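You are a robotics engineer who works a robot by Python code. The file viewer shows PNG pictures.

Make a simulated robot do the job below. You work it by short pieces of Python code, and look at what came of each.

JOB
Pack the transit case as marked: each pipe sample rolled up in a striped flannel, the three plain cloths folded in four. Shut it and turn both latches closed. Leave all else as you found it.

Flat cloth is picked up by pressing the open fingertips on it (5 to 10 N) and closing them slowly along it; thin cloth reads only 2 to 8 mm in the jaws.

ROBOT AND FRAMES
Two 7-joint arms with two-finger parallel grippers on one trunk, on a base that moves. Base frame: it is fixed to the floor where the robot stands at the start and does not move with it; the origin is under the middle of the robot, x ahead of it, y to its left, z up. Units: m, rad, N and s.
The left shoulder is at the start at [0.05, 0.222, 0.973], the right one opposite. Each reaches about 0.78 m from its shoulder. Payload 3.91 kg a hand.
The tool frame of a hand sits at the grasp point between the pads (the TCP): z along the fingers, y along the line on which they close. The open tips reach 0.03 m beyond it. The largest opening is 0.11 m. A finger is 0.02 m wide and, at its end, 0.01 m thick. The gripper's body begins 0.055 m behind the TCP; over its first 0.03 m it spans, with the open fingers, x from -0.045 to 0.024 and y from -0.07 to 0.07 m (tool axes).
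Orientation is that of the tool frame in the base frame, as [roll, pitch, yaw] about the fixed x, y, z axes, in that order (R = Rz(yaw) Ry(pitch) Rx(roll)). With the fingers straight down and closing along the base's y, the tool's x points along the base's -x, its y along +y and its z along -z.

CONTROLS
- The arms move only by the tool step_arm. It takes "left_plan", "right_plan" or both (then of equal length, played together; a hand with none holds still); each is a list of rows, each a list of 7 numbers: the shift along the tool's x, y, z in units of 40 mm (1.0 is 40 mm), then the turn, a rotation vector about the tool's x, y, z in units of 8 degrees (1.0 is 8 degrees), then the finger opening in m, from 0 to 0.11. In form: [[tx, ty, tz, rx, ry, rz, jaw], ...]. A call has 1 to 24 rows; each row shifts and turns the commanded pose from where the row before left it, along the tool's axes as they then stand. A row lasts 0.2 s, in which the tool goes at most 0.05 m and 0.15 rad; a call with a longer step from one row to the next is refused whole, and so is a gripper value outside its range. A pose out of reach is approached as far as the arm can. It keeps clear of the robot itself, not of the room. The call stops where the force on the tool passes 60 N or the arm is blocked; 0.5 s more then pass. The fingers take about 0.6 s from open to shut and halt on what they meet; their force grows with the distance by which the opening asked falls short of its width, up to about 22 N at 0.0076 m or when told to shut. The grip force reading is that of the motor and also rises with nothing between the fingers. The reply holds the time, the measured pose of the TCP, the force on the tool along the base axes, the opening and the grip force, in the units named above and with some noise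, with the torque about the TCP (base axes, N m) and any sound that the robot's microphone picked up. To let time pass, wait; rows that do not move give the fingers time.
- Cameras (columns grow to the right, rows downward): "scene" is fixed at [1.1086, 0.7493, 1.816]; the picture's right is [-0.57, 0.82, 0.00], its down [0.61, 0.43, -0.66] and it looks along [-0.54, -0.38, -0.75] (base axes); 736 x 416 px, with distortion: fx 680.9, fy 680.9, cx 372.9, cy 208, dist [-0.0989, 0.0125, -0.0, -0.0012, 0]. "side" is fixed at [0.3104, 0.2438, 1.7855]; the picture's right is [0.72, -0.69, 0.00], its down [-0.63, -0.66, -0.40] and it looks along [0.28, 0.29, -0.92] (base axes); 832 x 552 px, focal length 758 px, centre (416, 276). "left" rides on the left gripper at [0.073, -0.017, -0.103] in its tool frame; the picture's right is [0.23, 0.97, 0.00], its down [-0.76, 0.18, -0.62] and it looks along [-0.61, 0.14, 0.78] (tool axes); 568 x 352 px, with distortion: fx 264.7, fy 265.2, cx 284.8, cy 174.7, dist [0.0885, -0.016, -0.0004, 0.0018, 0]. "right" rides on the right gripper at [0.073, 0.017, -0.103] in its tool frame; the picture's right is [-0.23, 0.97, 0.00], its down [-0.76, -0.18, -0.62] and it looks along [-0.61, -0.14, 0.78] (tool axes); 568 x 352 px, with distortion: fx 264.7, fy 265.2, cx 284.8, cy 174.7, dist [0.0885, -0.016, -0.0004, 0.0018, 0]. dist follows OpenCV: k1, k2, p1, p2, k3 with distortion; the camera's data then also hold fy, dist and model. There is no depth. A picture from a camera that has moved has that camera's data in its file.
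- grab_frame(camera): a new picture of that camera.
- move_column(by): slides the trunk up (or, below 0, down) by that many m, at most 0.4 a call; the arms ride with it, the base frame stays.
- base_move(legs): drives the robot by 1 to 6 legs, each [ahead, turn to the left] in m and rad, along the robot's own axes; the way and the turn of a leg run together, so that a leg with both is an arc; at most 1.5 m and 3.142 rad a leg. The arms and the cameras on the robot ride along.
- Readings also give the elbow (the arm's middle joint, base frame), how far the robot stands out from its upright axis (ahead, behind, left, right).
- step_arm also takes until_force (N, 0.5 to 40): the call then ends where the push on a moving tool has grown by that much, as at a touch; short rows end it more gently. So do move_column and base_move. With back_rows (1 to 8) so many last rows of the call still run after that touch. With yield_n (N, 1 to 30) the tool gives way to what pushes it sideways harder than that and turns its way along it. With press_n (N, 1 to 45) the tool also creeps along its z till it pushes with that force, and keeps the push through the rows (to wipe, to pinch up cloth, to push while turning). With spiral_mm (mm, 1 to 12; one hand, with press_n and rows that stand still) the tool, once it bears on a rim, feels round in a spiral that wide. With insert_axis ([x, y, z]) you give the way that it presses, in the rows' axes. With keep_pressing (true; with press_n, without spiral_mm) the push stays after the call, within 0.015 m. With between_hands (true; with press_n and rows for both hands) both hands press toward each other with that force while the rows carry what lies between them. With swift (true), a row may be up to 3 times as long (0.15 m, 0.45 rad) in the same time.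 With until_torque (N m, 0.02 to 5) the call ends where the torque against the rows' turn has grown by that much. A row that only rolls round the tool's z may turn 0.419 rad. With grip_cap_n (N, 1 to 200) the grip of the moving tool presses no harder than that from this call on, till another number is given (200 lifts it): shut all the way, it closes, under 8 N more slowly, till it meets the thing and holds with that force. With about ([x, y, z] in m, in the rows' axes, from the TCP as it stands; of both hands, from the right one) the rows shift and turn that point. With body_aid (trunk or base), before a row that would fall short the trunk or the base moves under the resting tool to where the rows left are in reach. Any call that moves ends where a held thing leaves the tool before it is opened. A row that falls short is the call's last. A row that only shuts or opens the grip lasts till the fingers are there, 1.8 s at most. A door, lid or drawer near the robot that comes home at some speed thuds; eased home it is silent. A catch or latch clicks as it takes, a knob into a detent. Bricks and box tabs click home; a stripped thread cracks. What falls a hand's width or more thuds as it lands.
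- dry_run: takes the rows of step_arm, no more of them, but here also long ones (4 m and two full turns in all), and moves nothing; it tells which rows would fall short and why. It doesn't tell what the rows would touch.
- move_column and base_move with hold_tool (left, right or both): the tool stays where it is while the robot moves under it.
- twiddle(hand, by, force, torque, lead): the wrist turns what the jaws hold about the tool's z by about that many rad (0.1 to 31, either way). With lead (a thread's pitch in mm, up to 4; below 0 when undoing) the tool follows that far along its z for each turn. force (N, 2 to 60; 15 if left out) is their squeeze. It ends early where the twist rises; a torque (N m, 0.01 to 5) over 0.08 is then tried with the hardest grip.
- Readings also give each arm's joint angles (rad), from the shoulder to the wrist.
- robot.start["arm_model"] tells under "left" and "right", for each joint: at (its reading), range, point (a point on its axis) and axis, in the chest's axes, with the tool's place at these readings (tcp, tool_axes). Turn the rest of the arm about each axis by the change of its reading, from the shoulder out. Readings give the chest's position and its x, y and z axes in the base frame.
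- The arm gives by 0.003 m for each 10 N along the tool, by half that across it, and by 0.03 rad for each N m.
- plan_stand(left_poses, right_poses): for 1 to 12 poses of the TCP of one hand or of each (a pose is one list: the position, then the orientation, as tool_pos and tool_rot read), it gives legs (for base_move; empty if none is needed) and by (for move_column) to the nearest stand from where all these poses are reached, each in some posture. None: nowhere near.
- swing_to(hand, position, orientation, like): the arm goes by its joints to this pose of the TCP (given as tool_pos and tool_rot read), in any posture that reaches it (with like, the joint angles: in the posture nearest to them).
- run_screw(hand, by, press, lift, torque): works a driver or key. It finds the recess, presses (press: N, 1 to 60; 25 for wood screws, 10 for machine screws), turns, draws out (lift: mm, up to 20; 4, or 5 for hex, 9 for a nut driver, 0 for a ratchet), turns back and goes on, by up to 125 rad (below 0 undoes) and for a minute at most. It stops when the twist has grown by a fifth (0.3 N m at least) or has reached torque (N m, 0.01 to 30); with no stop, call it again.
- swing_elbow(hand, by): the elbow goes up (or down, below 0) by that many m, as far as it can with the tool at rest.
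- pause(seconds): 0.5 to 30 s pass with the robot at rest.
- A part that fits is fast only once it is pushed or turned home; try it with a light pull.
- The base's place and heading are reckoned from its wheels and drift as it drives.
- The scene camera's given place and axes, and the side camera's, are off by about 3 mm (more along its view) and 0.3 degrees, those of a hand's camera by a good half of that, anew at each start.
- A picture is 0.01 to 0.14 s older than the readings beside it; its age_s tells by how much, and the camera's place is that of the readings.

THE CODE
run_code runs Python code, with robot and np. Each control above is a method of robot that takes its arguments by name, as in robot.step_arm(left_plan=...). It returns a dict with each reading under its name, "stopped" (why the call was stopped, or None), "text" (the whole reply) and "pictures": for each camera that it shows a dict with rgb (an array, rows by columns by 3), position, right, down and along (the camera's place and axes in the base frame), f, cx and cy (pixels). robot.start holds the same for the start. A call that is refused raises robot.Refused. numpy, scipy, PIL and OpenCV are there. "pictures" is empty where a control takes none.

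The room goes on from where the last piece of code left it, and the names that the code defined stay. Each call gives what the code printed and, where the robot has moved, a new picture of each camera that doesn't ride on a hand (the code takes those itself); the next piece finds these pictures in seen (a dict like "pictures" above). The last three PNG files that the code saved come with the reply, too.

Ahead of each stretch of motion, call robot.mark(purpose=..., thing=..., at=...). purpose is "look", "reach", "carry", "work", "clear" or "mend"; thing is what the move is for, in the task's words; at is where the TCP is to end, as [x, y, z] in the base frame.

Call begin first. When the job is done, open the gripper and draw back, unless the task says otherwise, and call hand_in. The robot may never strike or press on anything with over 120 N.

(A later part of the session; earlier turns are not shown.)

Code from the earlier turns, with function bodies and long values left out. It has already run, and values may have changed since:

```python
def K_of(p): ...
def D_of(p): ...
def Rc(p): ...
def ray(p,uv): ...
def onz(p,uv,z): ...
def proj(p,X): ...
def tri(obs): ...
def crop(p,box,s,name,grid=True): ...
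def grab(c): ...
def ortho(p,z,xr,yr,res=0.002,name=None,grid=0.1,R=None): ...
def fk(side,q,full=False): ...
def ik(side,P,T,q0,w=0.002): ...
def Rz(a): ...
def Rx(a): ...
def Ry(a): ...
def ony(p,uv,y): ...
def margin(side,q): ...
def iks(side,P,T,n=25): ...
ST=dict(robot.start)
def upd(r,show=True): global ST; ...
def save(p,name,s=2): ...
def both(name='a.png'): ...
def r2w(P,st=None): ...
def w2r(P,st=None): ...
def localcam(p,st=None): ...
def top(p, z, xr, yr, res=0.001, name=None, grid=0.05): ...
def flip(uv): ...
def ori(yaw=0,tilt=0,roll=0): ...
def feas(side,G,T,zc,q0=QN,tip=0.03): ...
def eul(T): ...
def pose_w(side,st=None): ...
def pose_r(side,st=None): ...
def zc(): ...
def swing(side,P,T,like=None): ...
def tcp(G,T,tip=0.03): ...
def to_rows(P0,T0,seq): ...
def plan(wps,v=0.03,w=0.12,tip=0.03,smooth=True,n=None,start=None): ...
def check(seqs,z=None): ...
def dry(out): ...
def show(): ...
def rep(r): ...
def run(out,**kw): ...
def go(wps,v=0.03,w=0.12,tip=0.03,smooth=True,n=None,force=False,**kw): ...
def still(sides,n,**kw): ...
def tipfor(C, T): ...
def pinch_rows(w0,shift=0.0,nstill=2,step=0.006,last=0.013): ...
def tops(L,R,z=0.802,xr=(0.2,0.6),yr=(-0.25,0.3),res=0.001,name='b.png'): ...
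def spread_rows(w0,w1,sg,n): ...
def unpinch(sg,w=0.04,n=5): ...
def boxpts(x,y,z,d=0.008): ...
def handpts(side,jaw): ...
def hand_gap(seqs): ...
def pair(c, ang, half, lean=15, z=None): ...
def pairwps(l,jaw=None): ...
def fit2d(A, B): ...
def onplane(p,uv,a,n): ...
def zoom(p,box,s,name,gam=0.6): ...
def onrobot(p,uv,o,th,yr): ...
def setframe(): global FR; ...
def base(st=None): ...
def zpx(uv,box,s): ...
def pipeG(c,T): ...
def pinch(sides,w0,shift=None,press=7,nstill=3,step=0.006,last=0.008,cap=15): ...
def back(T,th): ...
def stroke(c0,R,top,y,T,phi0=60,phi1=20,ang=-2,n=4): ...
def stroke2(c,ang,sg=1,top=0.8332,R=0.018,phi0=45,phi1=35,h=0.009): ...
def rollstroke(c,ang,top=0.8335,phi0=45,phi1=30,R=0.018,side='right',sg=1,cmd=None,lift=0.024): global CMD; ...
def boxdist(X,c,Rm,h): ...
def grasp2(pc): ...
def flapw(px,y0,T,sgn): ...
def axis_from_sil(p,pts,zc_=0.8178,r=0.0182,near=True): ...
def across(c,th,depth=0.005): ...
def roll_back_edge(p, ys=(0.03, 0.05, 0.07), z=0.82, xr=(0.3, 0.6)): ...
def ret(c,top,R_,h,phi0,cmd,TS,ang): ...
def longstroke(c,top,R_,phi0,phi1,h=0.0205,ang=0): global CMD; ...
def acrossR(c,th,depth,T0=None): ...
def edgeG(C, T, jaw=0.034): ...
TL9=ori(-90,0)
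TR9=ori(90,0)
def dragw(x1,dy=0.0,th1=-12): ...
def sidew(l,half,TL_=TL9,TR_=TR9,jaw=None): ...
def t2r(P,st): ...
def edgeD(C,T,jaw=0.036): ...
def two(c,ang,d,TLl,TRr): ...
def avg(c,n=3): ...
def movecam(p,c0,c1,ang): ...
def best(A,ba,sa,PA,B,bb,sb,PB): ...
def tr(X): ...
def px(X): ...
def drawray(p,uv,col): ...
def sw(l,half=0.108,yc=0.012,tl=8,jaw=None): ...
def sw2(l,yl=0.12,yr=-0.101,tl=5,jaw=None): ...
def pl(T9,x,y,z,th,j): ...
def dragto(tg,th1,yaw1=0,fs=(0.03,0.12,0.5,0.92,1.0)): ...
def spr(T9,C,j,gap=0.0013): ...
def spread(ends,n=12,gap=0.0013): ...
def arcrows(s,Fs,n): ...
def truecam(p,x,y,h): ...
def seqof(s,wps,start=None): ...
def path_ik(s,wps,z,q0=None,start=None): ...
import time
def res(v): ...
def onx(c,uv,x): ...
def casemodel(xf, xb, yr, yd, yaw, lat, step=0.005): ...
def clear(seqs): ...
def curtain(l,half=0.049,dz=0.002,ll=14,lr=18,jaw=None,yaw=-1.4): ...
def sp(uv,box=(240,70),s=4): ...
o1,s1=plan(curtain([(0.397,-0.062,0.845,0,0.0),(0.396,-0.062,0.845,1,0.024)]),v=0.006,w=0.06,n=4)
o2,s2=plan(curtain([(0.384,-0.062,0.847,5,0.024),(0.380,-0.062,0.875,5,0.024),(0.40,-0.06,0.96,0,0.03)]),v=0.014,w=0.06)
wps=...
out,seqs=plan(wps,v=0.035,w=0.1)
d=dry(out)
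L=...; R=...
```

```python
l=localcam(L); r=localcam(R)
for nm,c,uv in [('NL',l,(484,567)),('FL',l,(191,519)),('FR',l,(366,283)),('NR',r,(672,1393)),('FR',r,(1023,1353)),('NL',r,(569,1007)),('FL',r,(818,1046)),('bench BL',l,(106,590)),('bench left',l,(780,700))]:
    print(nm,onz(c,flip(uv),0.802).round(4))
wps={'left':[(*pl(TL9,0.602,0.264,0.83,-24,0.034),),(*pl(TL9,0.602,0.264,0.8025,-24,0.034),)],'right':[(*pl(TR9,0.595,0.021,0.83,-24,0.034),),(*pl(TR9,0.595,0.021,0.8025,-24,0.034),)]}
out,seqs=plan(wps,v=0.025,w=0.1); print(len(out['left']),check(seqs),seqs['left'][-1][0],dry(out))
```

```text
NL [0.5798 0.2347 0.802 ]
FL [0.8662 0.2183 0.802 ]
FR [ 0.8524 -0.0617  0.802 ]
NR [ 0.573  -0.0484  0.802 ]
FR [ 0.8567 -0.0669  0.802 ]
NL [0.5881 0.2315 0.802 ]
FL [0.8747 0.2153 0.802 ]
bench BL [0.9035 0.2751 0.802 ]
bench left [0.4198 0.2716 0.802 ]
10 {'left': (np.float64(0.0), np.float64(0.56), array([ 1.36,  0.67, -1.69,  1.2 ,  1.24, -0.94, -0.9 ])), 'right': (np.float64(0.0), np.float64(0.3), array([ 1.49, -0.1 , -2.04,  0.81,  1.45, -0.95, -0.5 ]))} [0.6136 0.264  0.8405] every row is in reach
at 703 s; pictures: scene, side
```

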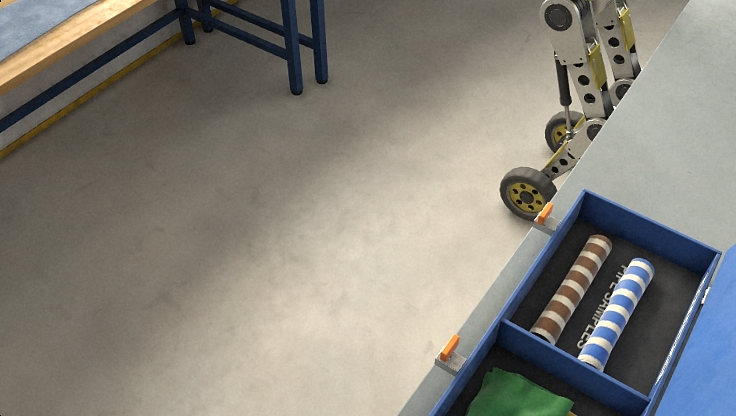

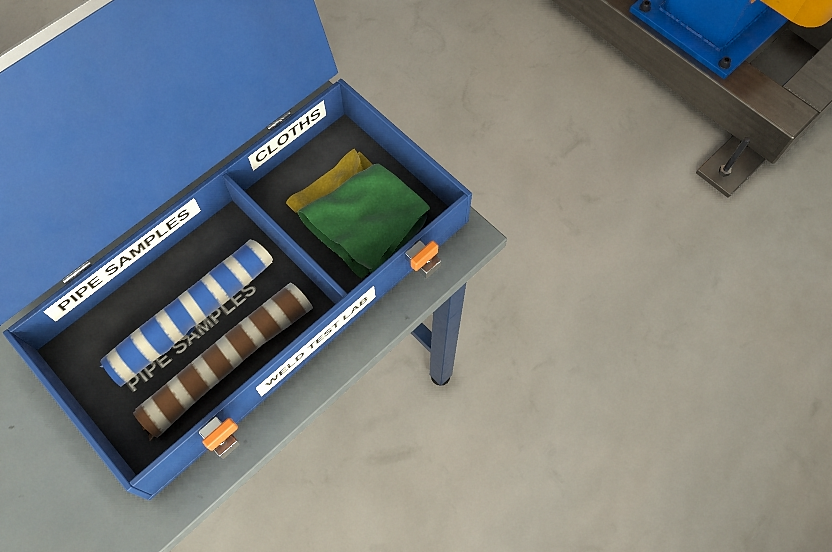

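```python
wps={'left':[pl(TL9,0.596,0.215,0.835,-24,0.034),pl(TL9,0.600,0.215,0.8025,-24,0.034)],'right':[pl(TR9,0.589,-0.031,0.835,-24,0.034),pl(TR9,0.593,-0.031,0.8025,-24,0.034)]}
out,seqs=plan(wps,v=0.022,w=0.1); d=dry(out); print(len(out['left']),check(seqs),d)
if 'every row is in reach' in d:
    robot.mark(purpose='reach',thing='red cloth',at=r2w(seqs['left'][-1][0]).tolist())
    run(out); still(['left','right'],3,press_n=5)
    L,R=both('a.png')
```

```text
11 {'left': (np.float64(0.0), np.float64(0.53), array([ 1.37,  0.58, -1.7 ,  1.22,  1.18, -0.97, -0.78])), 'right': (np.float64(0.0), np.float64(0.47), array([ 1.54,  0.07, -2.07,  1.01,  1.41, -0.91, -0.45]))} every row is in reach
t 706.0 stopped None zc 1.151 ["left joints allow a turn about the tool's z of: [2.269, -4.887]", "right joints allow a turn about the tool's z of: [3.491, -2.443]"]
   left tip [0.6234 0.2155 0.8122] z-axis [ 0.4   0.   -0.91] y-axis [ 0.91 -0.    0.4 ] F [-1.5 -1.1  1.1] jaw 0.0333 0.0 q [ 1.36  0.58 -1.68  1.22  1.18 -0.98 -0.78]
   right tip [ 0.6165 -0.0306  0.8123] z-axis [ 0.4   0.   -0.91] y-axis [-0.91 -0.   -0.4 ] F [-0.5 -2.  -0.3] jaw 0.0333 0.0 q [ 1.53  0.07 -2.06  1.01  1.41 -0.91 -0.46]
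t 706.8 stopped None zc 1.151 ["left joints allow a turn about the tool's z of: [2.269, -4.887]", "right joints allow a turn about the tool's z of: [3.491, -2.443]"]
   left tip [0.6236 0.2149 0.812 ] z-axis [ 0.41  0.   -0.91] y-axis [ 0.91 -0.    0.41] F [-1.6 -0.9  3.8] jaw 0.0331 0.1 q [ 1.35  0.58 -1.68  1.22  1.17 -0.98 -0.78]
   right tip [ 0.6179 -0.0304  0.8119] z-axis [ 0.41  0.   -0.91] y-axis [-0.91 -0.   -0.41] F [-0.9 -3.   5.9] jaw 0.0328 0.0 q [ 1.53  0.06 -2.06  0.99  1.41 -0.91 -0.47]
at 707 s; pictures: scene, side, a.png
```

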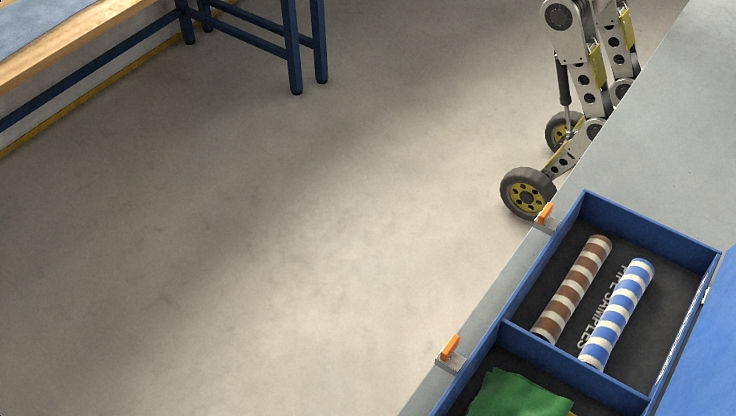

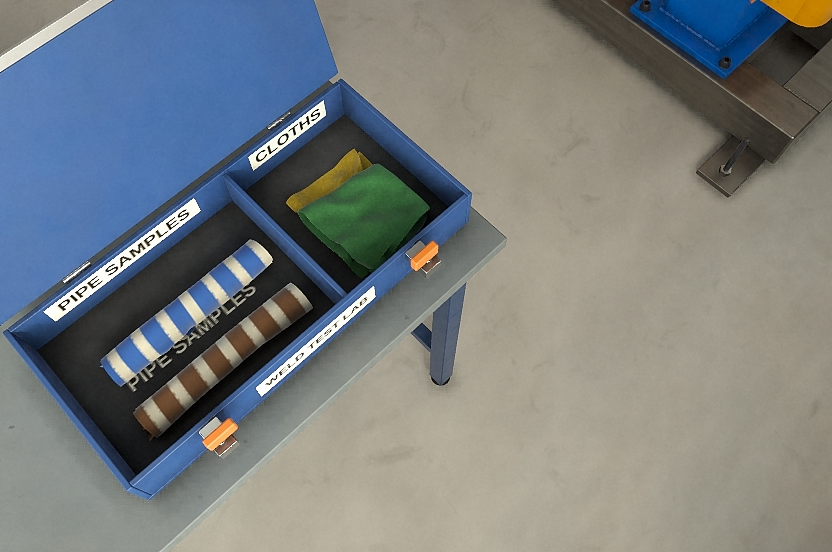

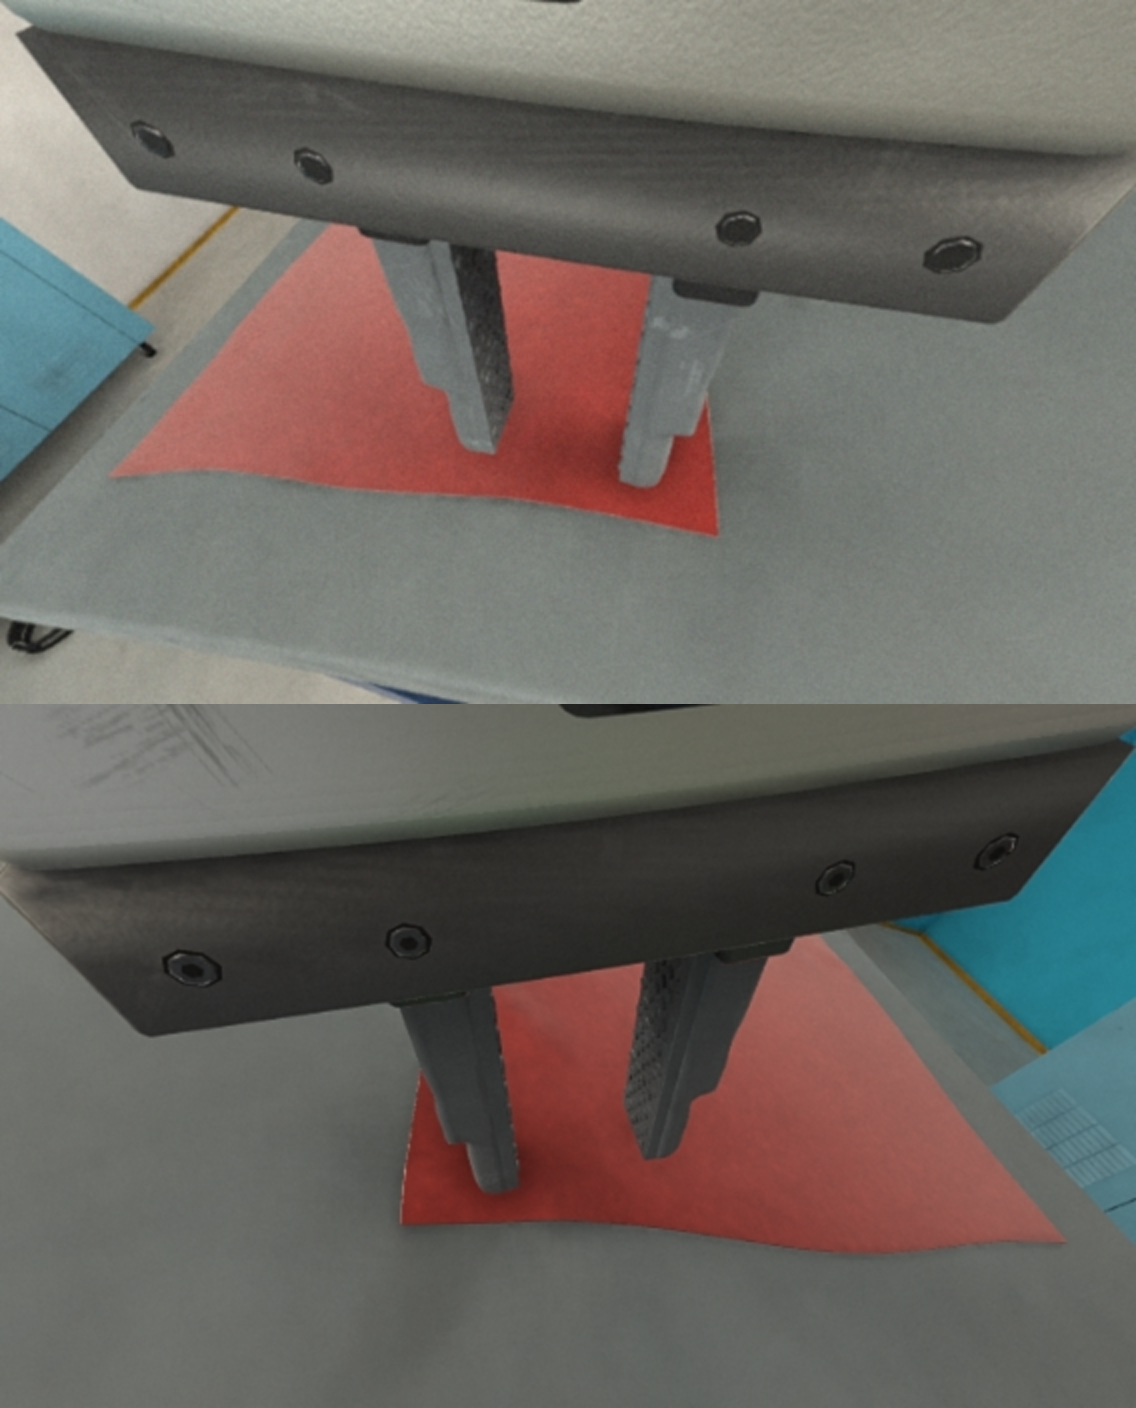

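```python
wps=dragto({'left':(0.335,0.123),'right':(0.337,-0.123)},-18,2)
out,seqs=plan(wps,v=0.016); d=dry(out); print(len(out['left']),check(seqs),d)
if 'every row is in reach' in d:
    robot.mark(purpose='work',thing='red cloth',at=r2w(seqs['left'][-1][0]).tolist())
    run(out,press_n=5)
    L,R=both('a.png'); tops(L,R,xr=(0.25,0.70),yr=(-0.2,0.2),res=0.0008)
```

```text
18 {'left': (np.float64(0.0), np.float64(0.28), array([ 1.27,  0.72, -1.78,  2.23,  0.82, -1.42,  0.09])), 'right': (np.float64(0.0), np.float64(0.28), array([ 1.7 ,  0.56, -2.25,  2.23,  0.91, -1.09,  0.28]))} every row is in reach
t 710.9 stopped None zc 1.151 ["left joints allow a turn about the tool's z of: [3.665, -4.189]", "right joints allow a turn about the tool's z of: [4.189, -3.491]"]
   left tip [0.3668 0.1224 0.809 ] z-axis [ 0.32  0.01 -0.95] y-axis [0.95 0.04 0.32] F [ 4.9  0.1 21.3] jaw 0.031 0.0 q [ 1.22  0.72 -1.73  2.21  0.79 -1.44  0.06]
   right tip [ 0.3676 -0.1195  0.8093] z-axis [ 0.31  0.02 -0.95] y-axis [-0.95 -0.03 -0.31] F [ 7.4 -2.6 22. ] jaw 0.0318 0.0 q [ 1.66  0.59 -2.19  2.21  0.91 -1.12  0.23]
at 711 s; pictures: scene, side, a.png, b.png
```

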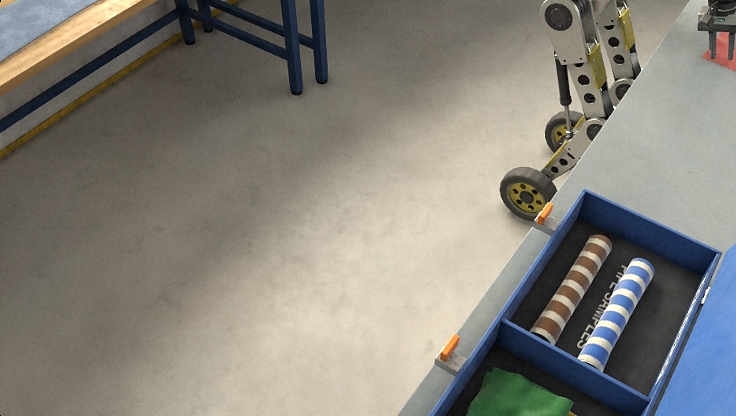

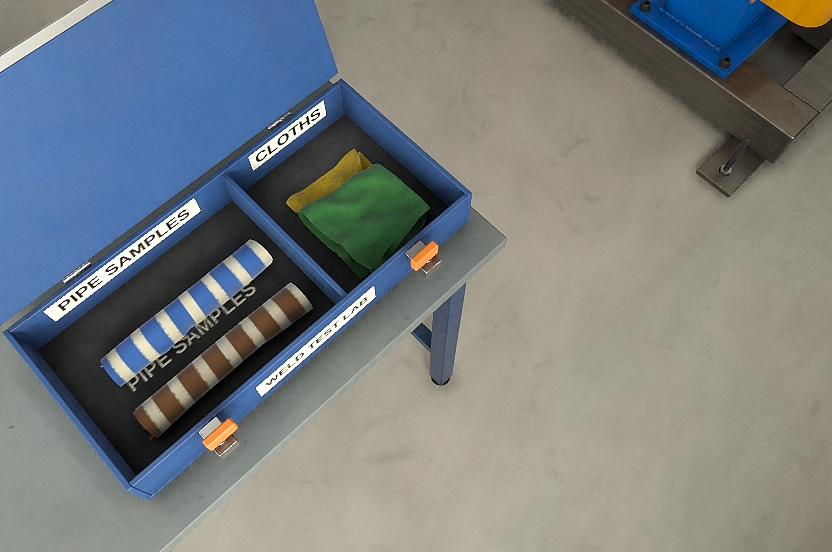

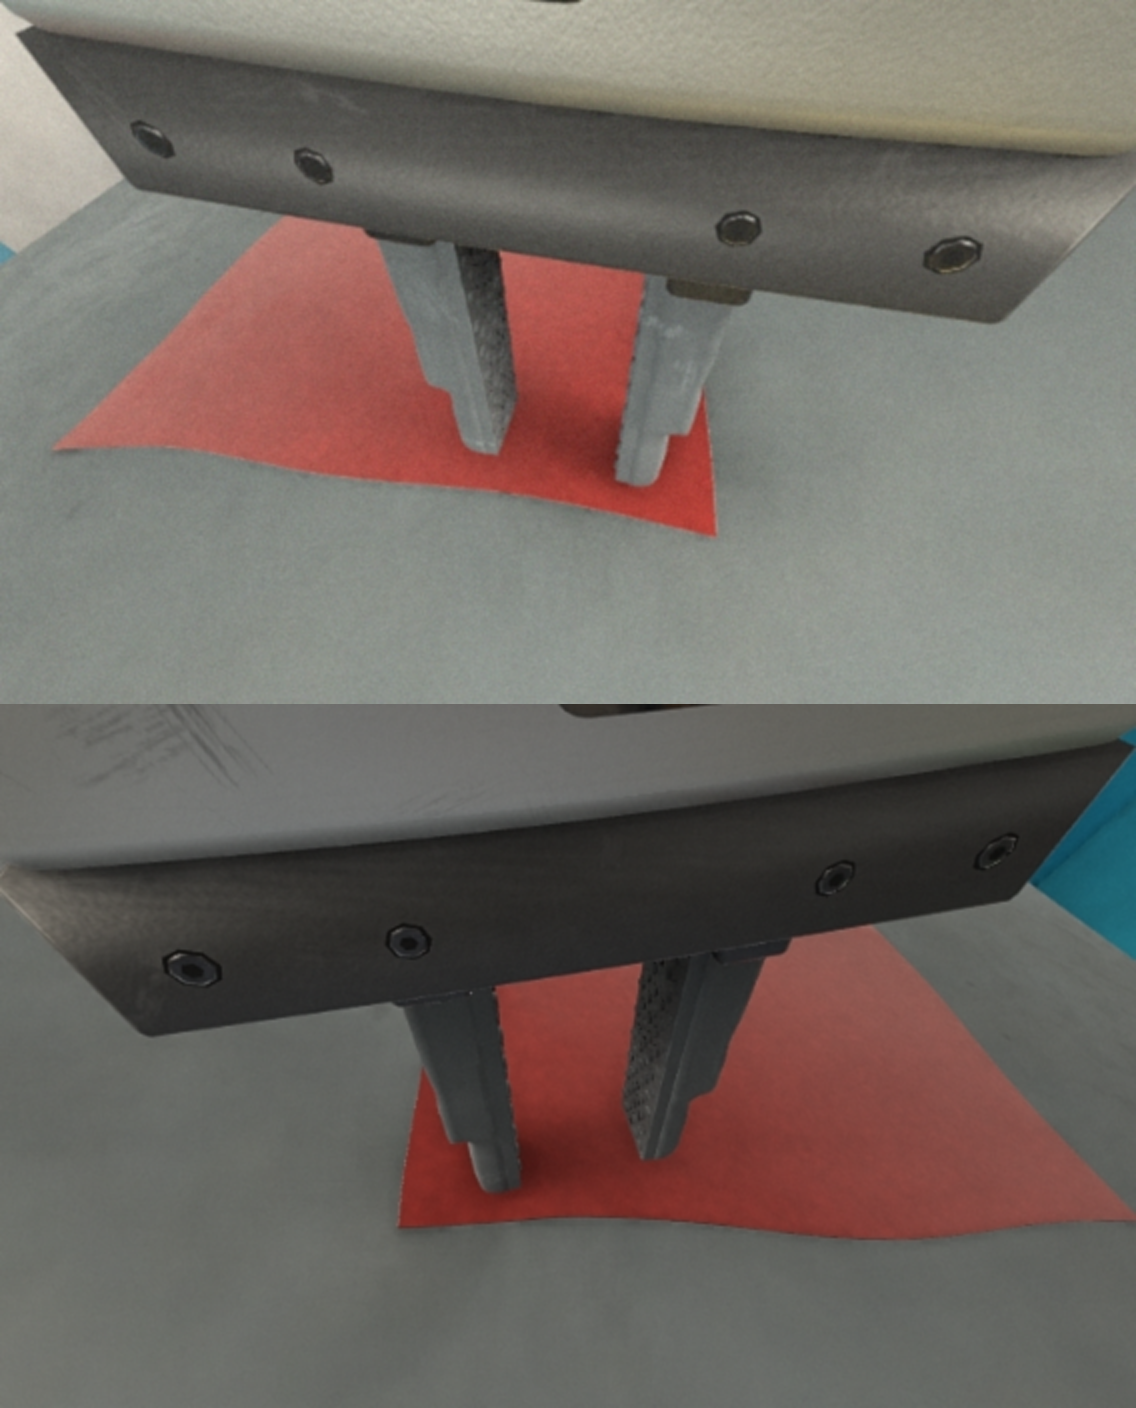

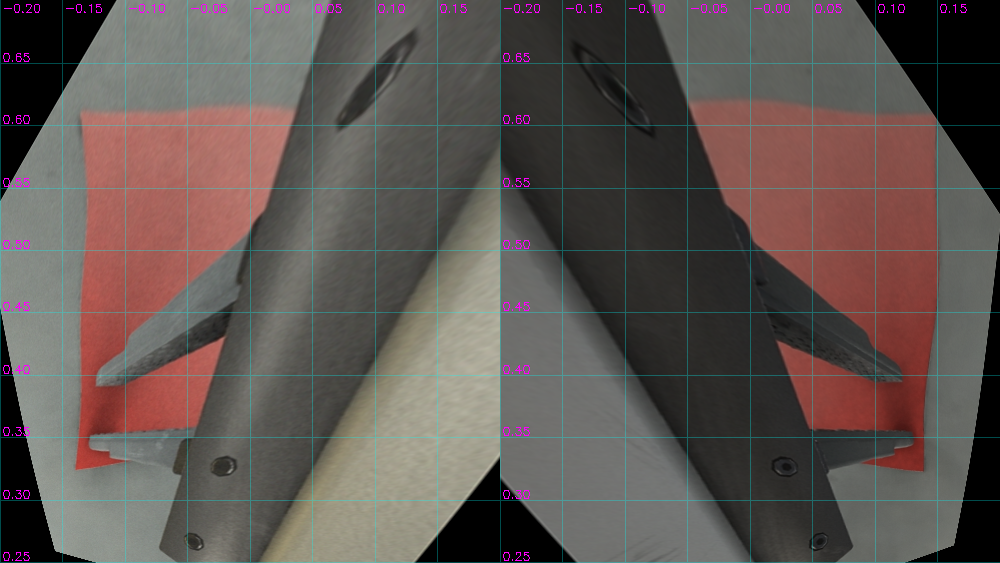

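```python
wps={'left':[([0.372,0.122,0.835],back(TL9,-16),0.036),([0.43,0.120,0.85],back(TL9,-6),0.04),([0.4795,0.118,0.826],TL9,0.04)],
     'right':[([0.372,-0.122,0.835],back(TR9,-16),0.036),([0.43,-0.128,0.85],back(TR9,-6),0.04),([0.4795,-0.132,0.826],TR9,0.04)]}
out,seqs=plan(wps,v=0.022,w=0.1); d=dry(out); print(len(out['left']),check(seqs),d)
if 'every row is in reach' in d:
    robot.mark(purpose='reach',thing='red cloth',at=r2w([0.4795,0.118,0.832]).tolist())
    run(out)
    L,R=both('a.png'); tops(L,R,xr=(0.25,0.70),yr=(-0.2,0.2),res=0.0008)
```

```text
7 {'left': (np.float64(0.0), np.float64(0.29), array([ 1.33,  0.51, -1.56,  1.51,  1.36, -1.45, -0.56])), 'right': (np.float64(0.0), np.float64(0.3), array([ 1.63,  0.49, -2.01,  1.52,  1.65, -1.16, -0.56]))} every row is in reach
t 712.9 stopped None zc 1.15 ["left joints allow a turn about the tool's z of: [2.443, -3.665]", "right joints allow a turn about the tool's z of: [3.665, -2.443]"]
   left tip [0.4769 0.1188 0.8148] z-axis [-0.01 -0.   -1.  ] y-axis [ 1.   -0.   -0.01] F [-1.8 -0.8  0.3] jaw 0.04 0.0 q [ 1.31  0.51 -1.57  1.5   1.36 -1.43 -0.57]
   right tip [ 0.4772 -0.1351  0.8146] z-axis [-0.01 -0.01 -1.  ] y-axis [-1.    0.    0.01] F [ 2.  -2.8  1.1] jaw 0.0398 0.1 q [ 1.63  0.48 -2.05  1.52  1.66 -1.13 -0.56]
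at 713 s; pictures: scene, side, a.png, b.png
```

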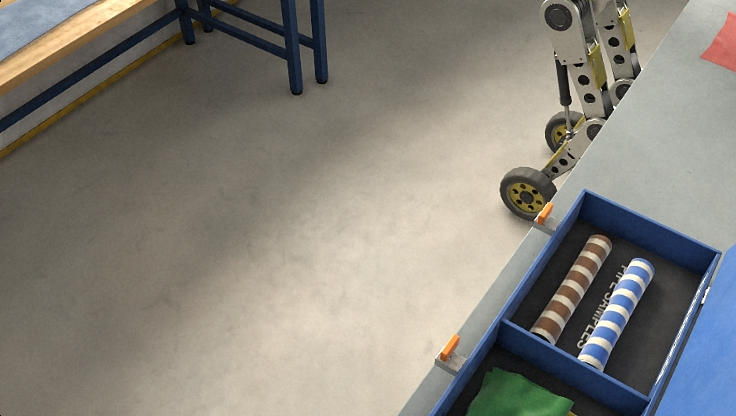

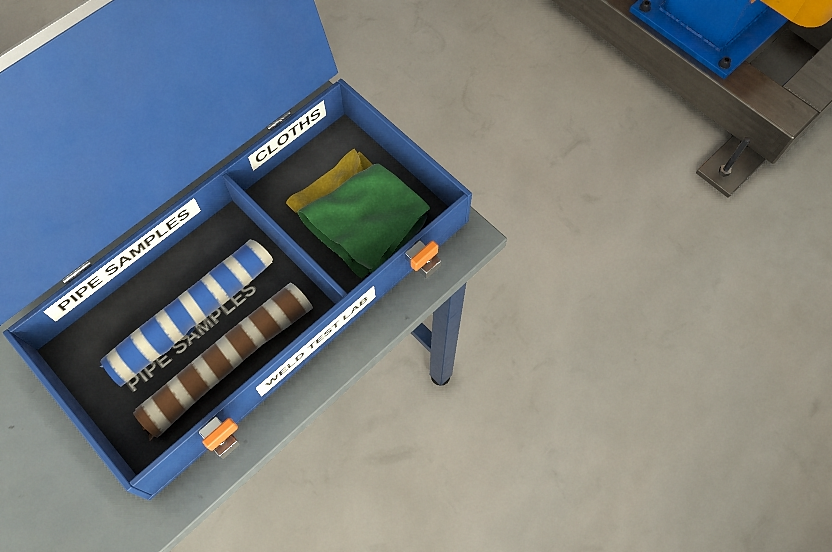

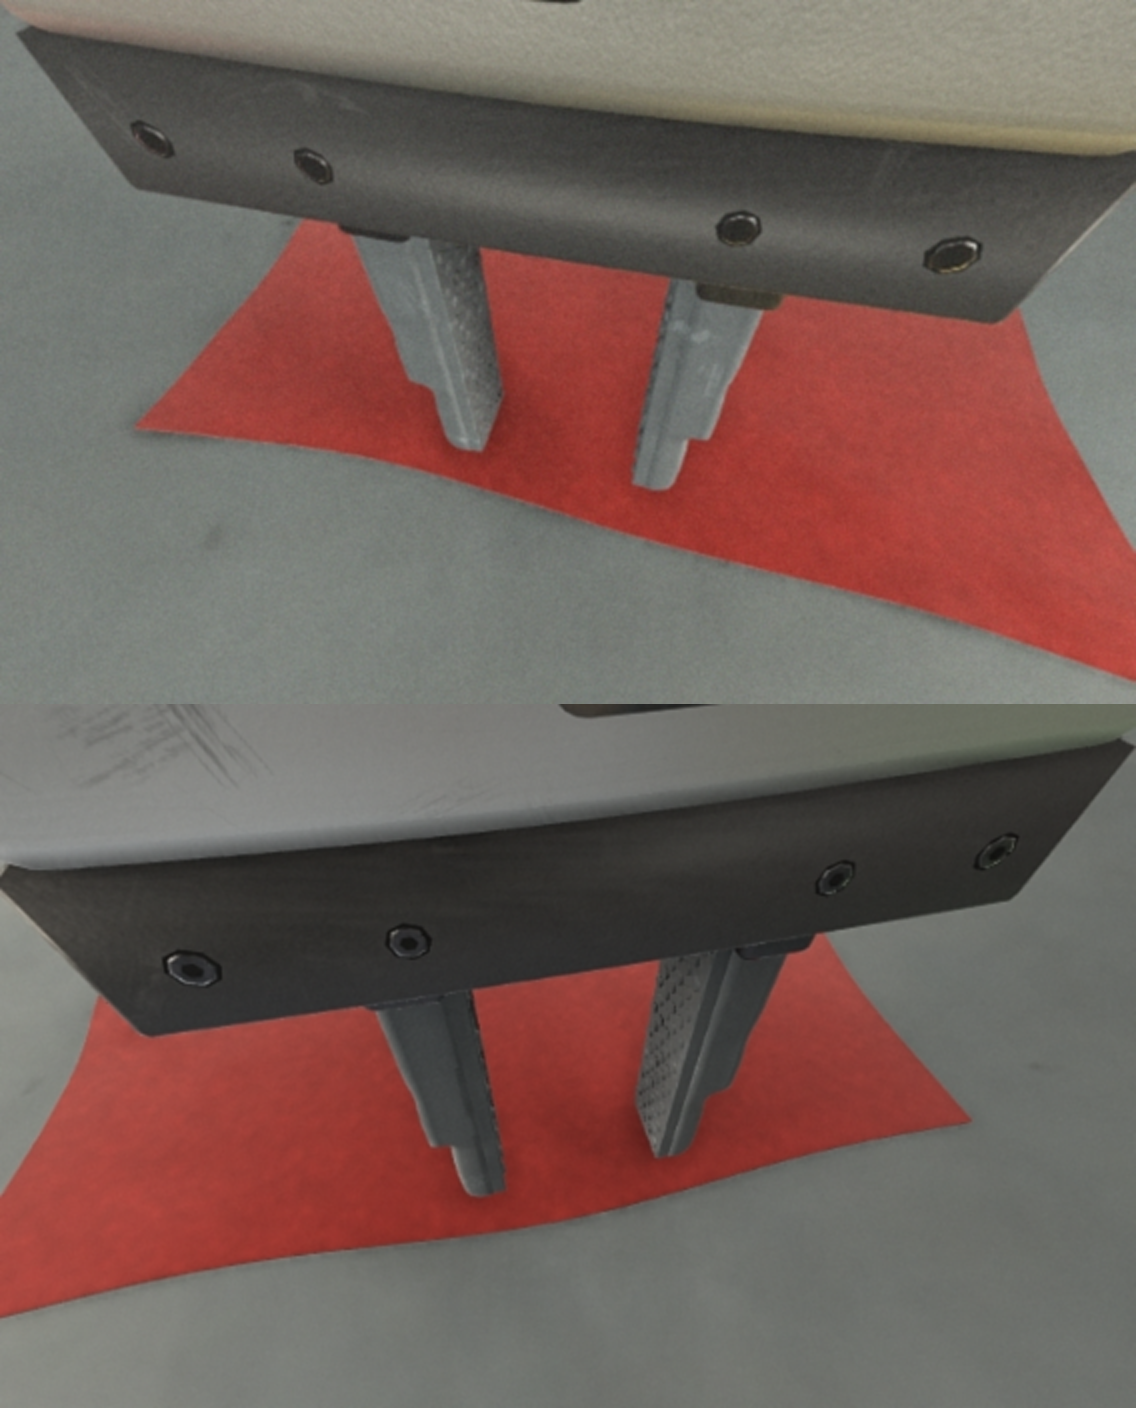

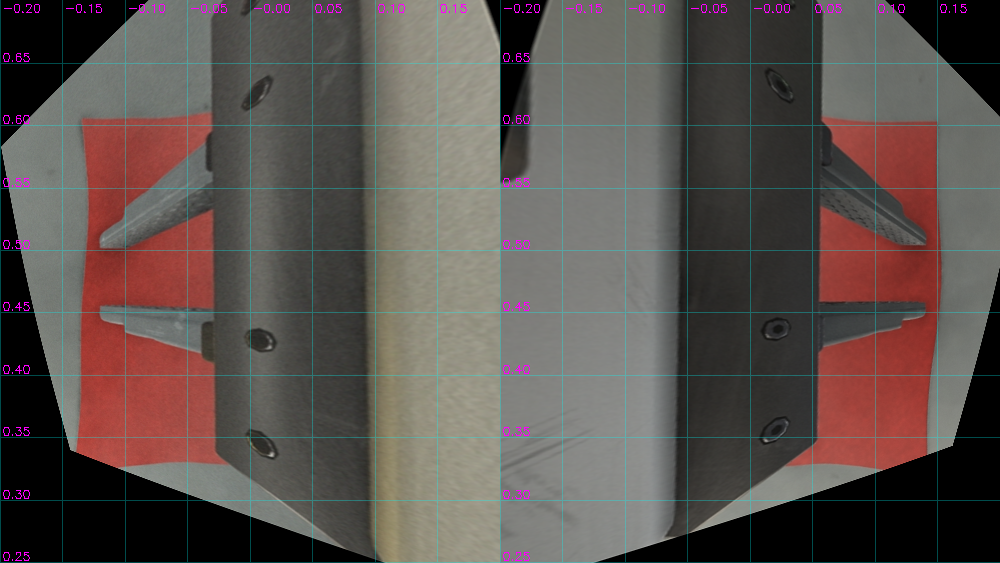

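```python
go({'left':[([0.477,0.1155,0.8035],TL9,0.04)],'right':[([0.477,-0.136,0.8035],TR9,0.04)]},v=0.006)
pinch(['left','right'],0.040,press=7)
L,R=both('a.png')
```

```text
t 713.7 stopped None zc 1.15 ["left joints allow a turn about the tool's z of: [2.443, -3.665]", "right joints allow a turn about the tool's z of: [3.665, -2.443]"]
   left tip [0.4767 0.1155 0.8031] z-axis [-0.    0.01 -1.  ] y-axis [ 1.  0. -0.] F [ 0.4 -0.5  1.9] jaw 0.04 0.1 q [ 1.29  0.49 -1.58  1.49  1.33 -1.41 -0.55]
   right tip [ 0.4776 -0.1362  0.8032] z-axis [-0. -0. -1.] y-axis [-1.  0.  0.] F [ 0.4 -3.4 -0.1] jaw 0.0398 0.1 q [ 1.61  0.48 -2.06  1.51  1.64 -1.11 -0.56]
t 717.1 stopped None zc 1.15 ["left joints allow a turn about the tool's z of: [2.443, -3.665]", "right joints allow a turn about the tool's z of: [3.491, -2.443]"]
   left tip [0.4775 0.1149 0.8009] z-axis [ 0.    0.01 -1.  ] y-axis [1. 0. 0.] F [-1.6  0.3  6.2] jaw 0.0082 1.1 q [ 1.28  0.49 -1.58  1.48  1.33 -1.41 -0.56]
   right tip [ 0.4778 -0.1353  0.8012] z-axis [ 0.01  0.   -1.  ] y-axis [-1.    0.   -0.01] F [ 1.4 -1.7  8.6] jaw 0.0078 1.1 q [ 1.6   0.48 -2.05  1.51  1.63 -1.1  -0.56]
t 718.2 stopped None zc 1.15 ["left joints allow a turn about the tool's z of: [2.443, -3.665]", "right joints allow a turn about the tool's z of: [3.491, -2.443]"]
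   left tip [0.4775 0.115  0.8009] z-axis [-0.  0. -1.] y-axis [ 1.  0. -0.] F [ 0.4 -1.4  2.6] jaw 0.0022 13.5 q [ 1.28  0.49 -1.58  1.48  1.33 -1.41 -0.56]
   right tip [ 0.4776 -0.1354  0.8012] z-axis [ 0.01  0.   -1.  ] y-axis [-1.    0.   -0.01] F [ 3.2 -1.6  5.1] jaw 0.0022 13.5 q [ 1.6   0.48 -2.05  1.51  1.63 -1.1  -0.56]
at 718 s; pictures: scene, side, a.png
```

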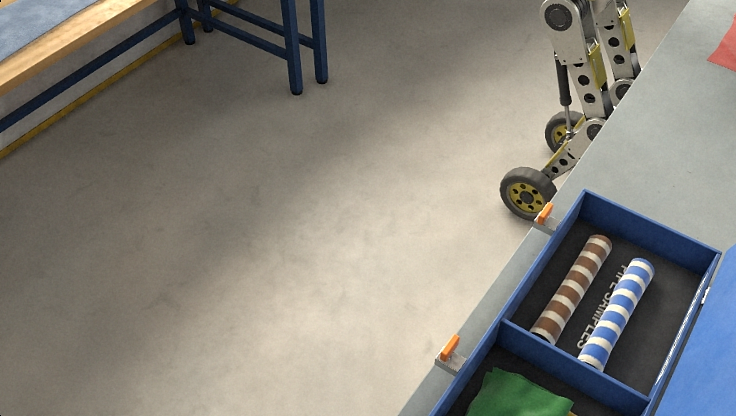

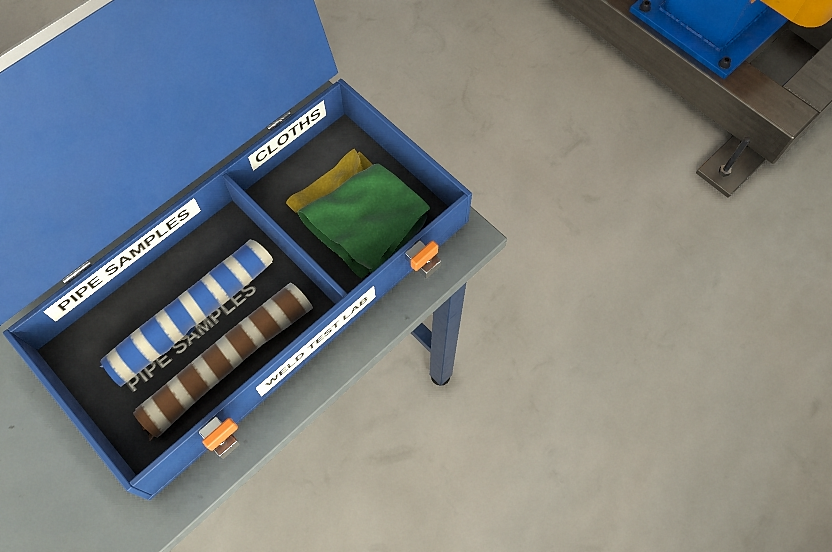

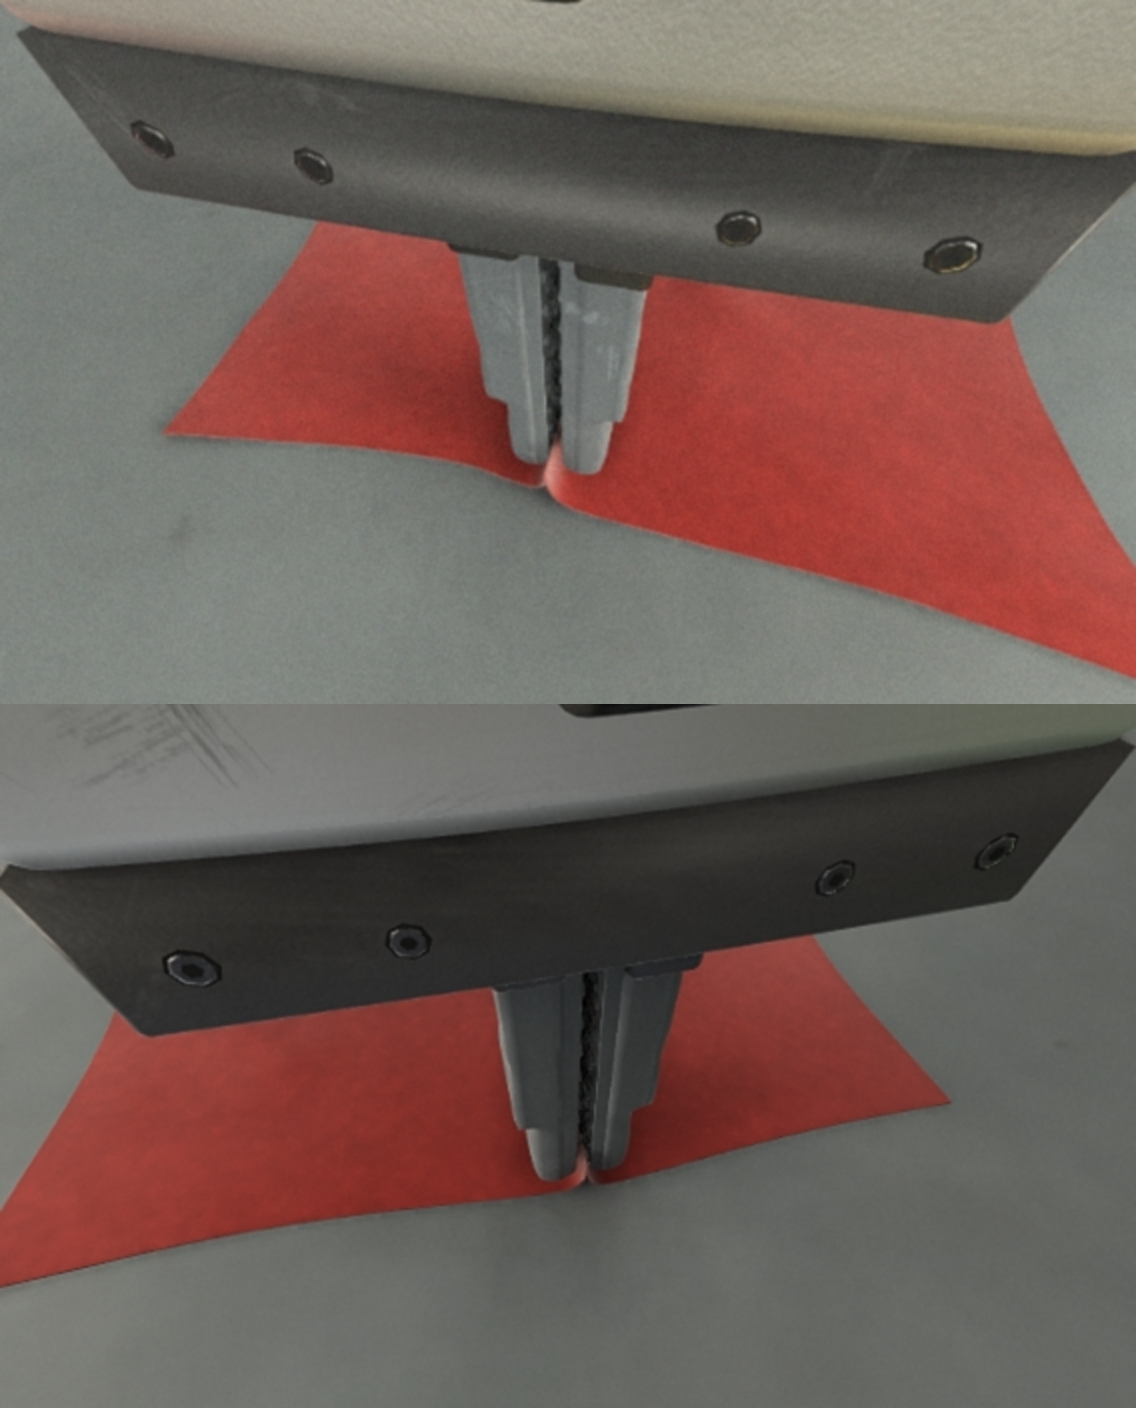

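```python
wps=sidew([(0.479,-0.010,0.83,0),(0.495,-0.004,0.90,-1),(0.525,0,0.958,-3)],0.1245)
out,seqs=plan(wps,v=0.016); d=dry(out); print(len(out['left']),check(seqs),d)
if 'every row is in reach' in d:
    robot.mark(purpose='work',thing='red cloth',at=r2w([0.368,0.1245,0.84]).tolist())
    run(out); time.sleep(0.4)
    L,R=both('a.png')
```

```text
11 {'left': (np.float64(0.0), np.float64(0.36), array([ 1.55,  0.47, -1.45,  1.4 ,  1.49, -1.65, -0.66])), 'right': (np.float64(0.0), np.float64(0.52), array([ 1.85,  0.44, -1.91,  1.4 ,  1.82, -1.37, -0.68]))} every row is in reach
t 720.9 stopped None zc 1.149 ["left joints allow a turn about the tool's z of: [2.269, -3.665]", "right joints allow a turn about the tool's z of: [3.84, -2.269]"]
   left tip [0.5244 0.1252 0.9565] z-axis [ 0.05  0.   -1.  ] y-axis [1.   0.   0.05] F [-3.3 -0.6 -2.2] jaw 0.0022 13.4 q [ 1.55  0.48 -1.44  1.4   1.49 -1.65 -0.65]
   right tip [ 0.5254 -0.1253  0.9549] z-axis [ 0.04  0.   -1.  ] y-axis [-1.    0.   -0.04] F [ 0.2  0.4 -2.5] jaw 0.0022 13.2 q [ 1.83  0.45 -1.89  1.39  1.81 -1.39 -0.68]
at 721 s; pictures: scene, side, a.png
```

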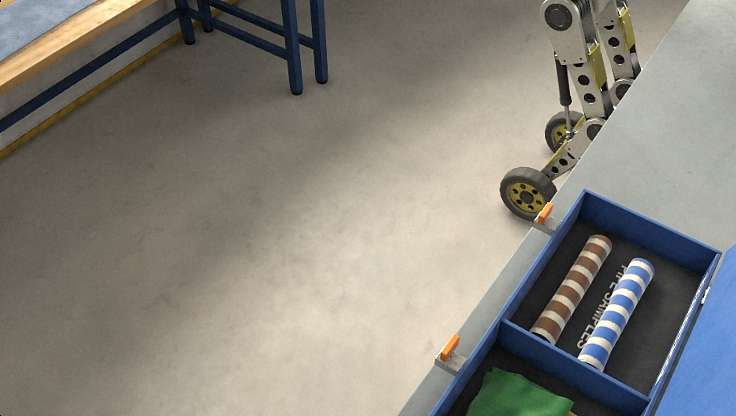

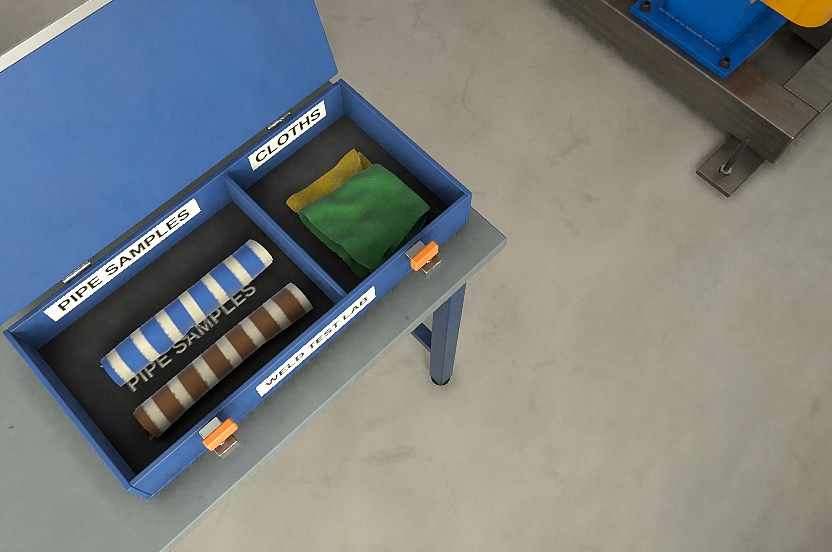

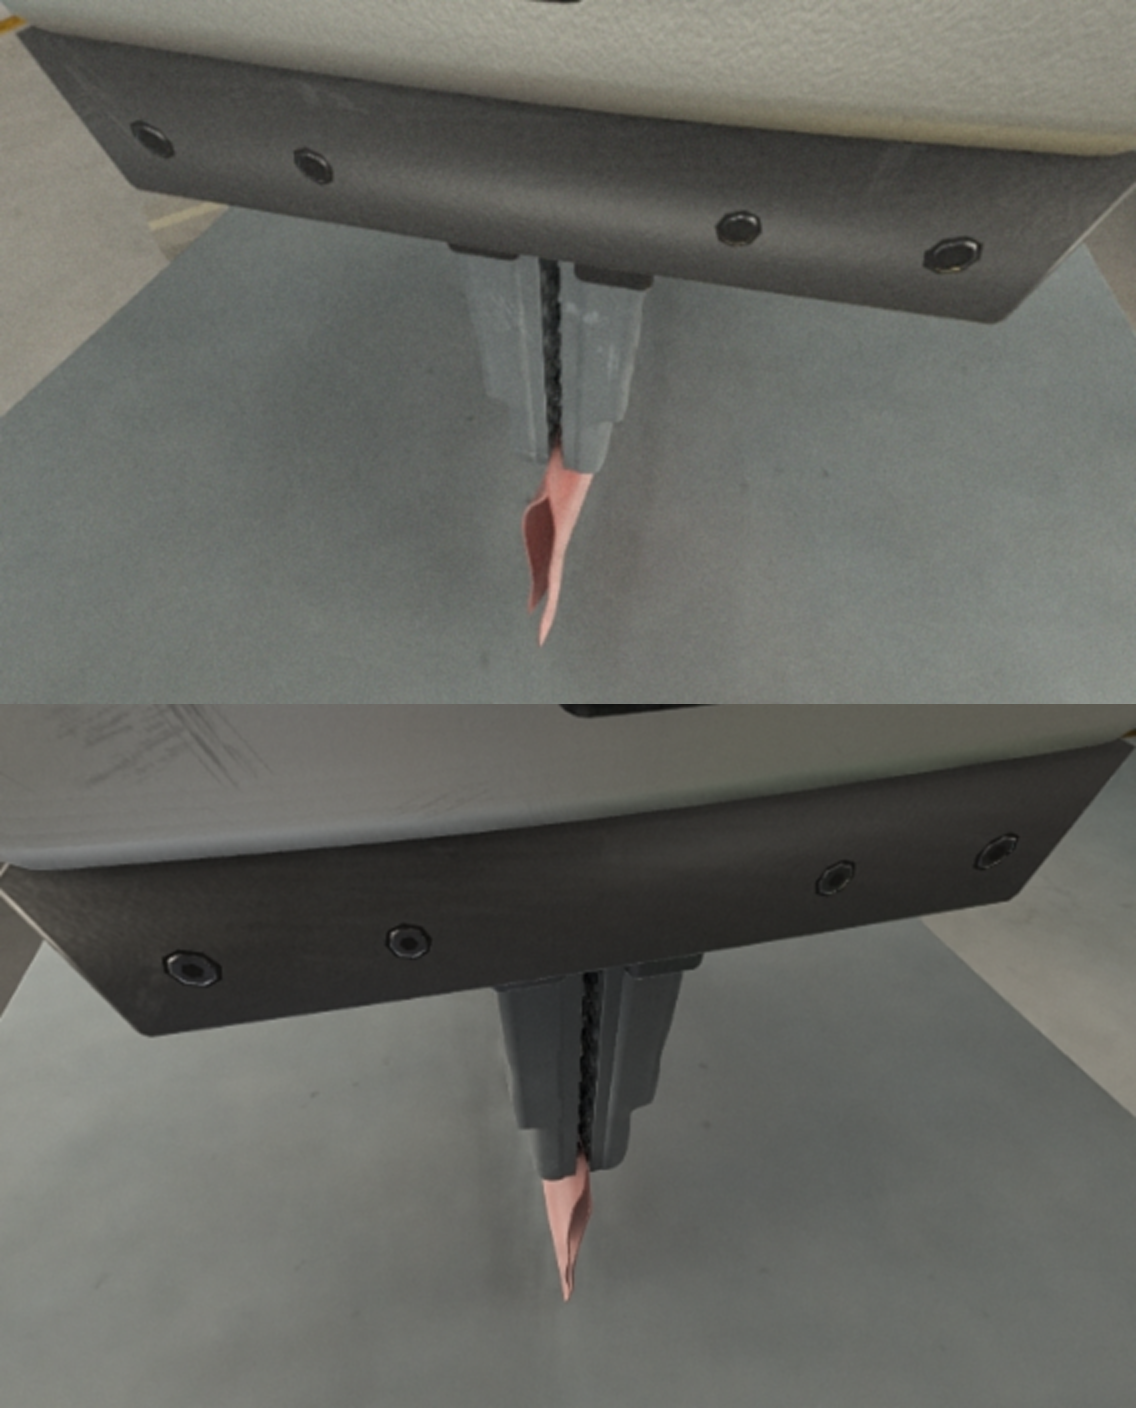

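```python
wps=sidew([(0.513,0,0.948,-4),(0.488,0,0.922,-8),(0.435,0,0.873,-15),(0.39,0,0.830,-23),(0.368,0,0.812,-27)],0.1235)
out,seqs=plan(wps,v=0.016); d=dry(out); print(len(out['left']),check(seqs),d)
if 'every row is in reach' in d:
    run(out)
    L,R=both('a.png'); tops(L,R,xr=(0.25,0.70),yr=(-0.2,0.2),res=0.0008)
```

```text
14 {'left': (np.float64(0.0), np.float64(0.22), array([ 1.17,  0.74, -1.75,  2.29,  0.57, -1.48,  0.1 ])), 'right': (np.float64(0.0), np.float64(0.22), array([ 1.58,  0.61, -2.18,  2.29,  0.66, -1.27,  0.39]))} every row is in reach
t 725.2 stopped None zc 1.15 ["left joints allow a turn about the tool's z of: [3.665, -4.189]", "right joints allow a turn about the tool's z of: [4.189, -3.665]"]
   left tip [0.3687 0.1231 0.812 ] z-axis [ 0.46 -0.   -0.89] y-axis [ 0.89 -0.    0.46] F [-0.5 -1.7 -0.6] jaw 0.0021 13.7 q [ 1.18  0.74 -1.76  2.29  0.57 -1.47  0.1 ]
   right tip [ 0.3684 -0.1233  0.812 ] z-axis [ 0.46 -0.   -0.89] y-axis [-0.89 -0.   -0.46] F [ 2.4 -3.1 -0.9] jaw 0.0022 13.0 q [ 1.62  0.57 -2.22  2.29  0.66 -1.25  0.43]
at 725 s; pictures: scene, side, a.png, b.png
```

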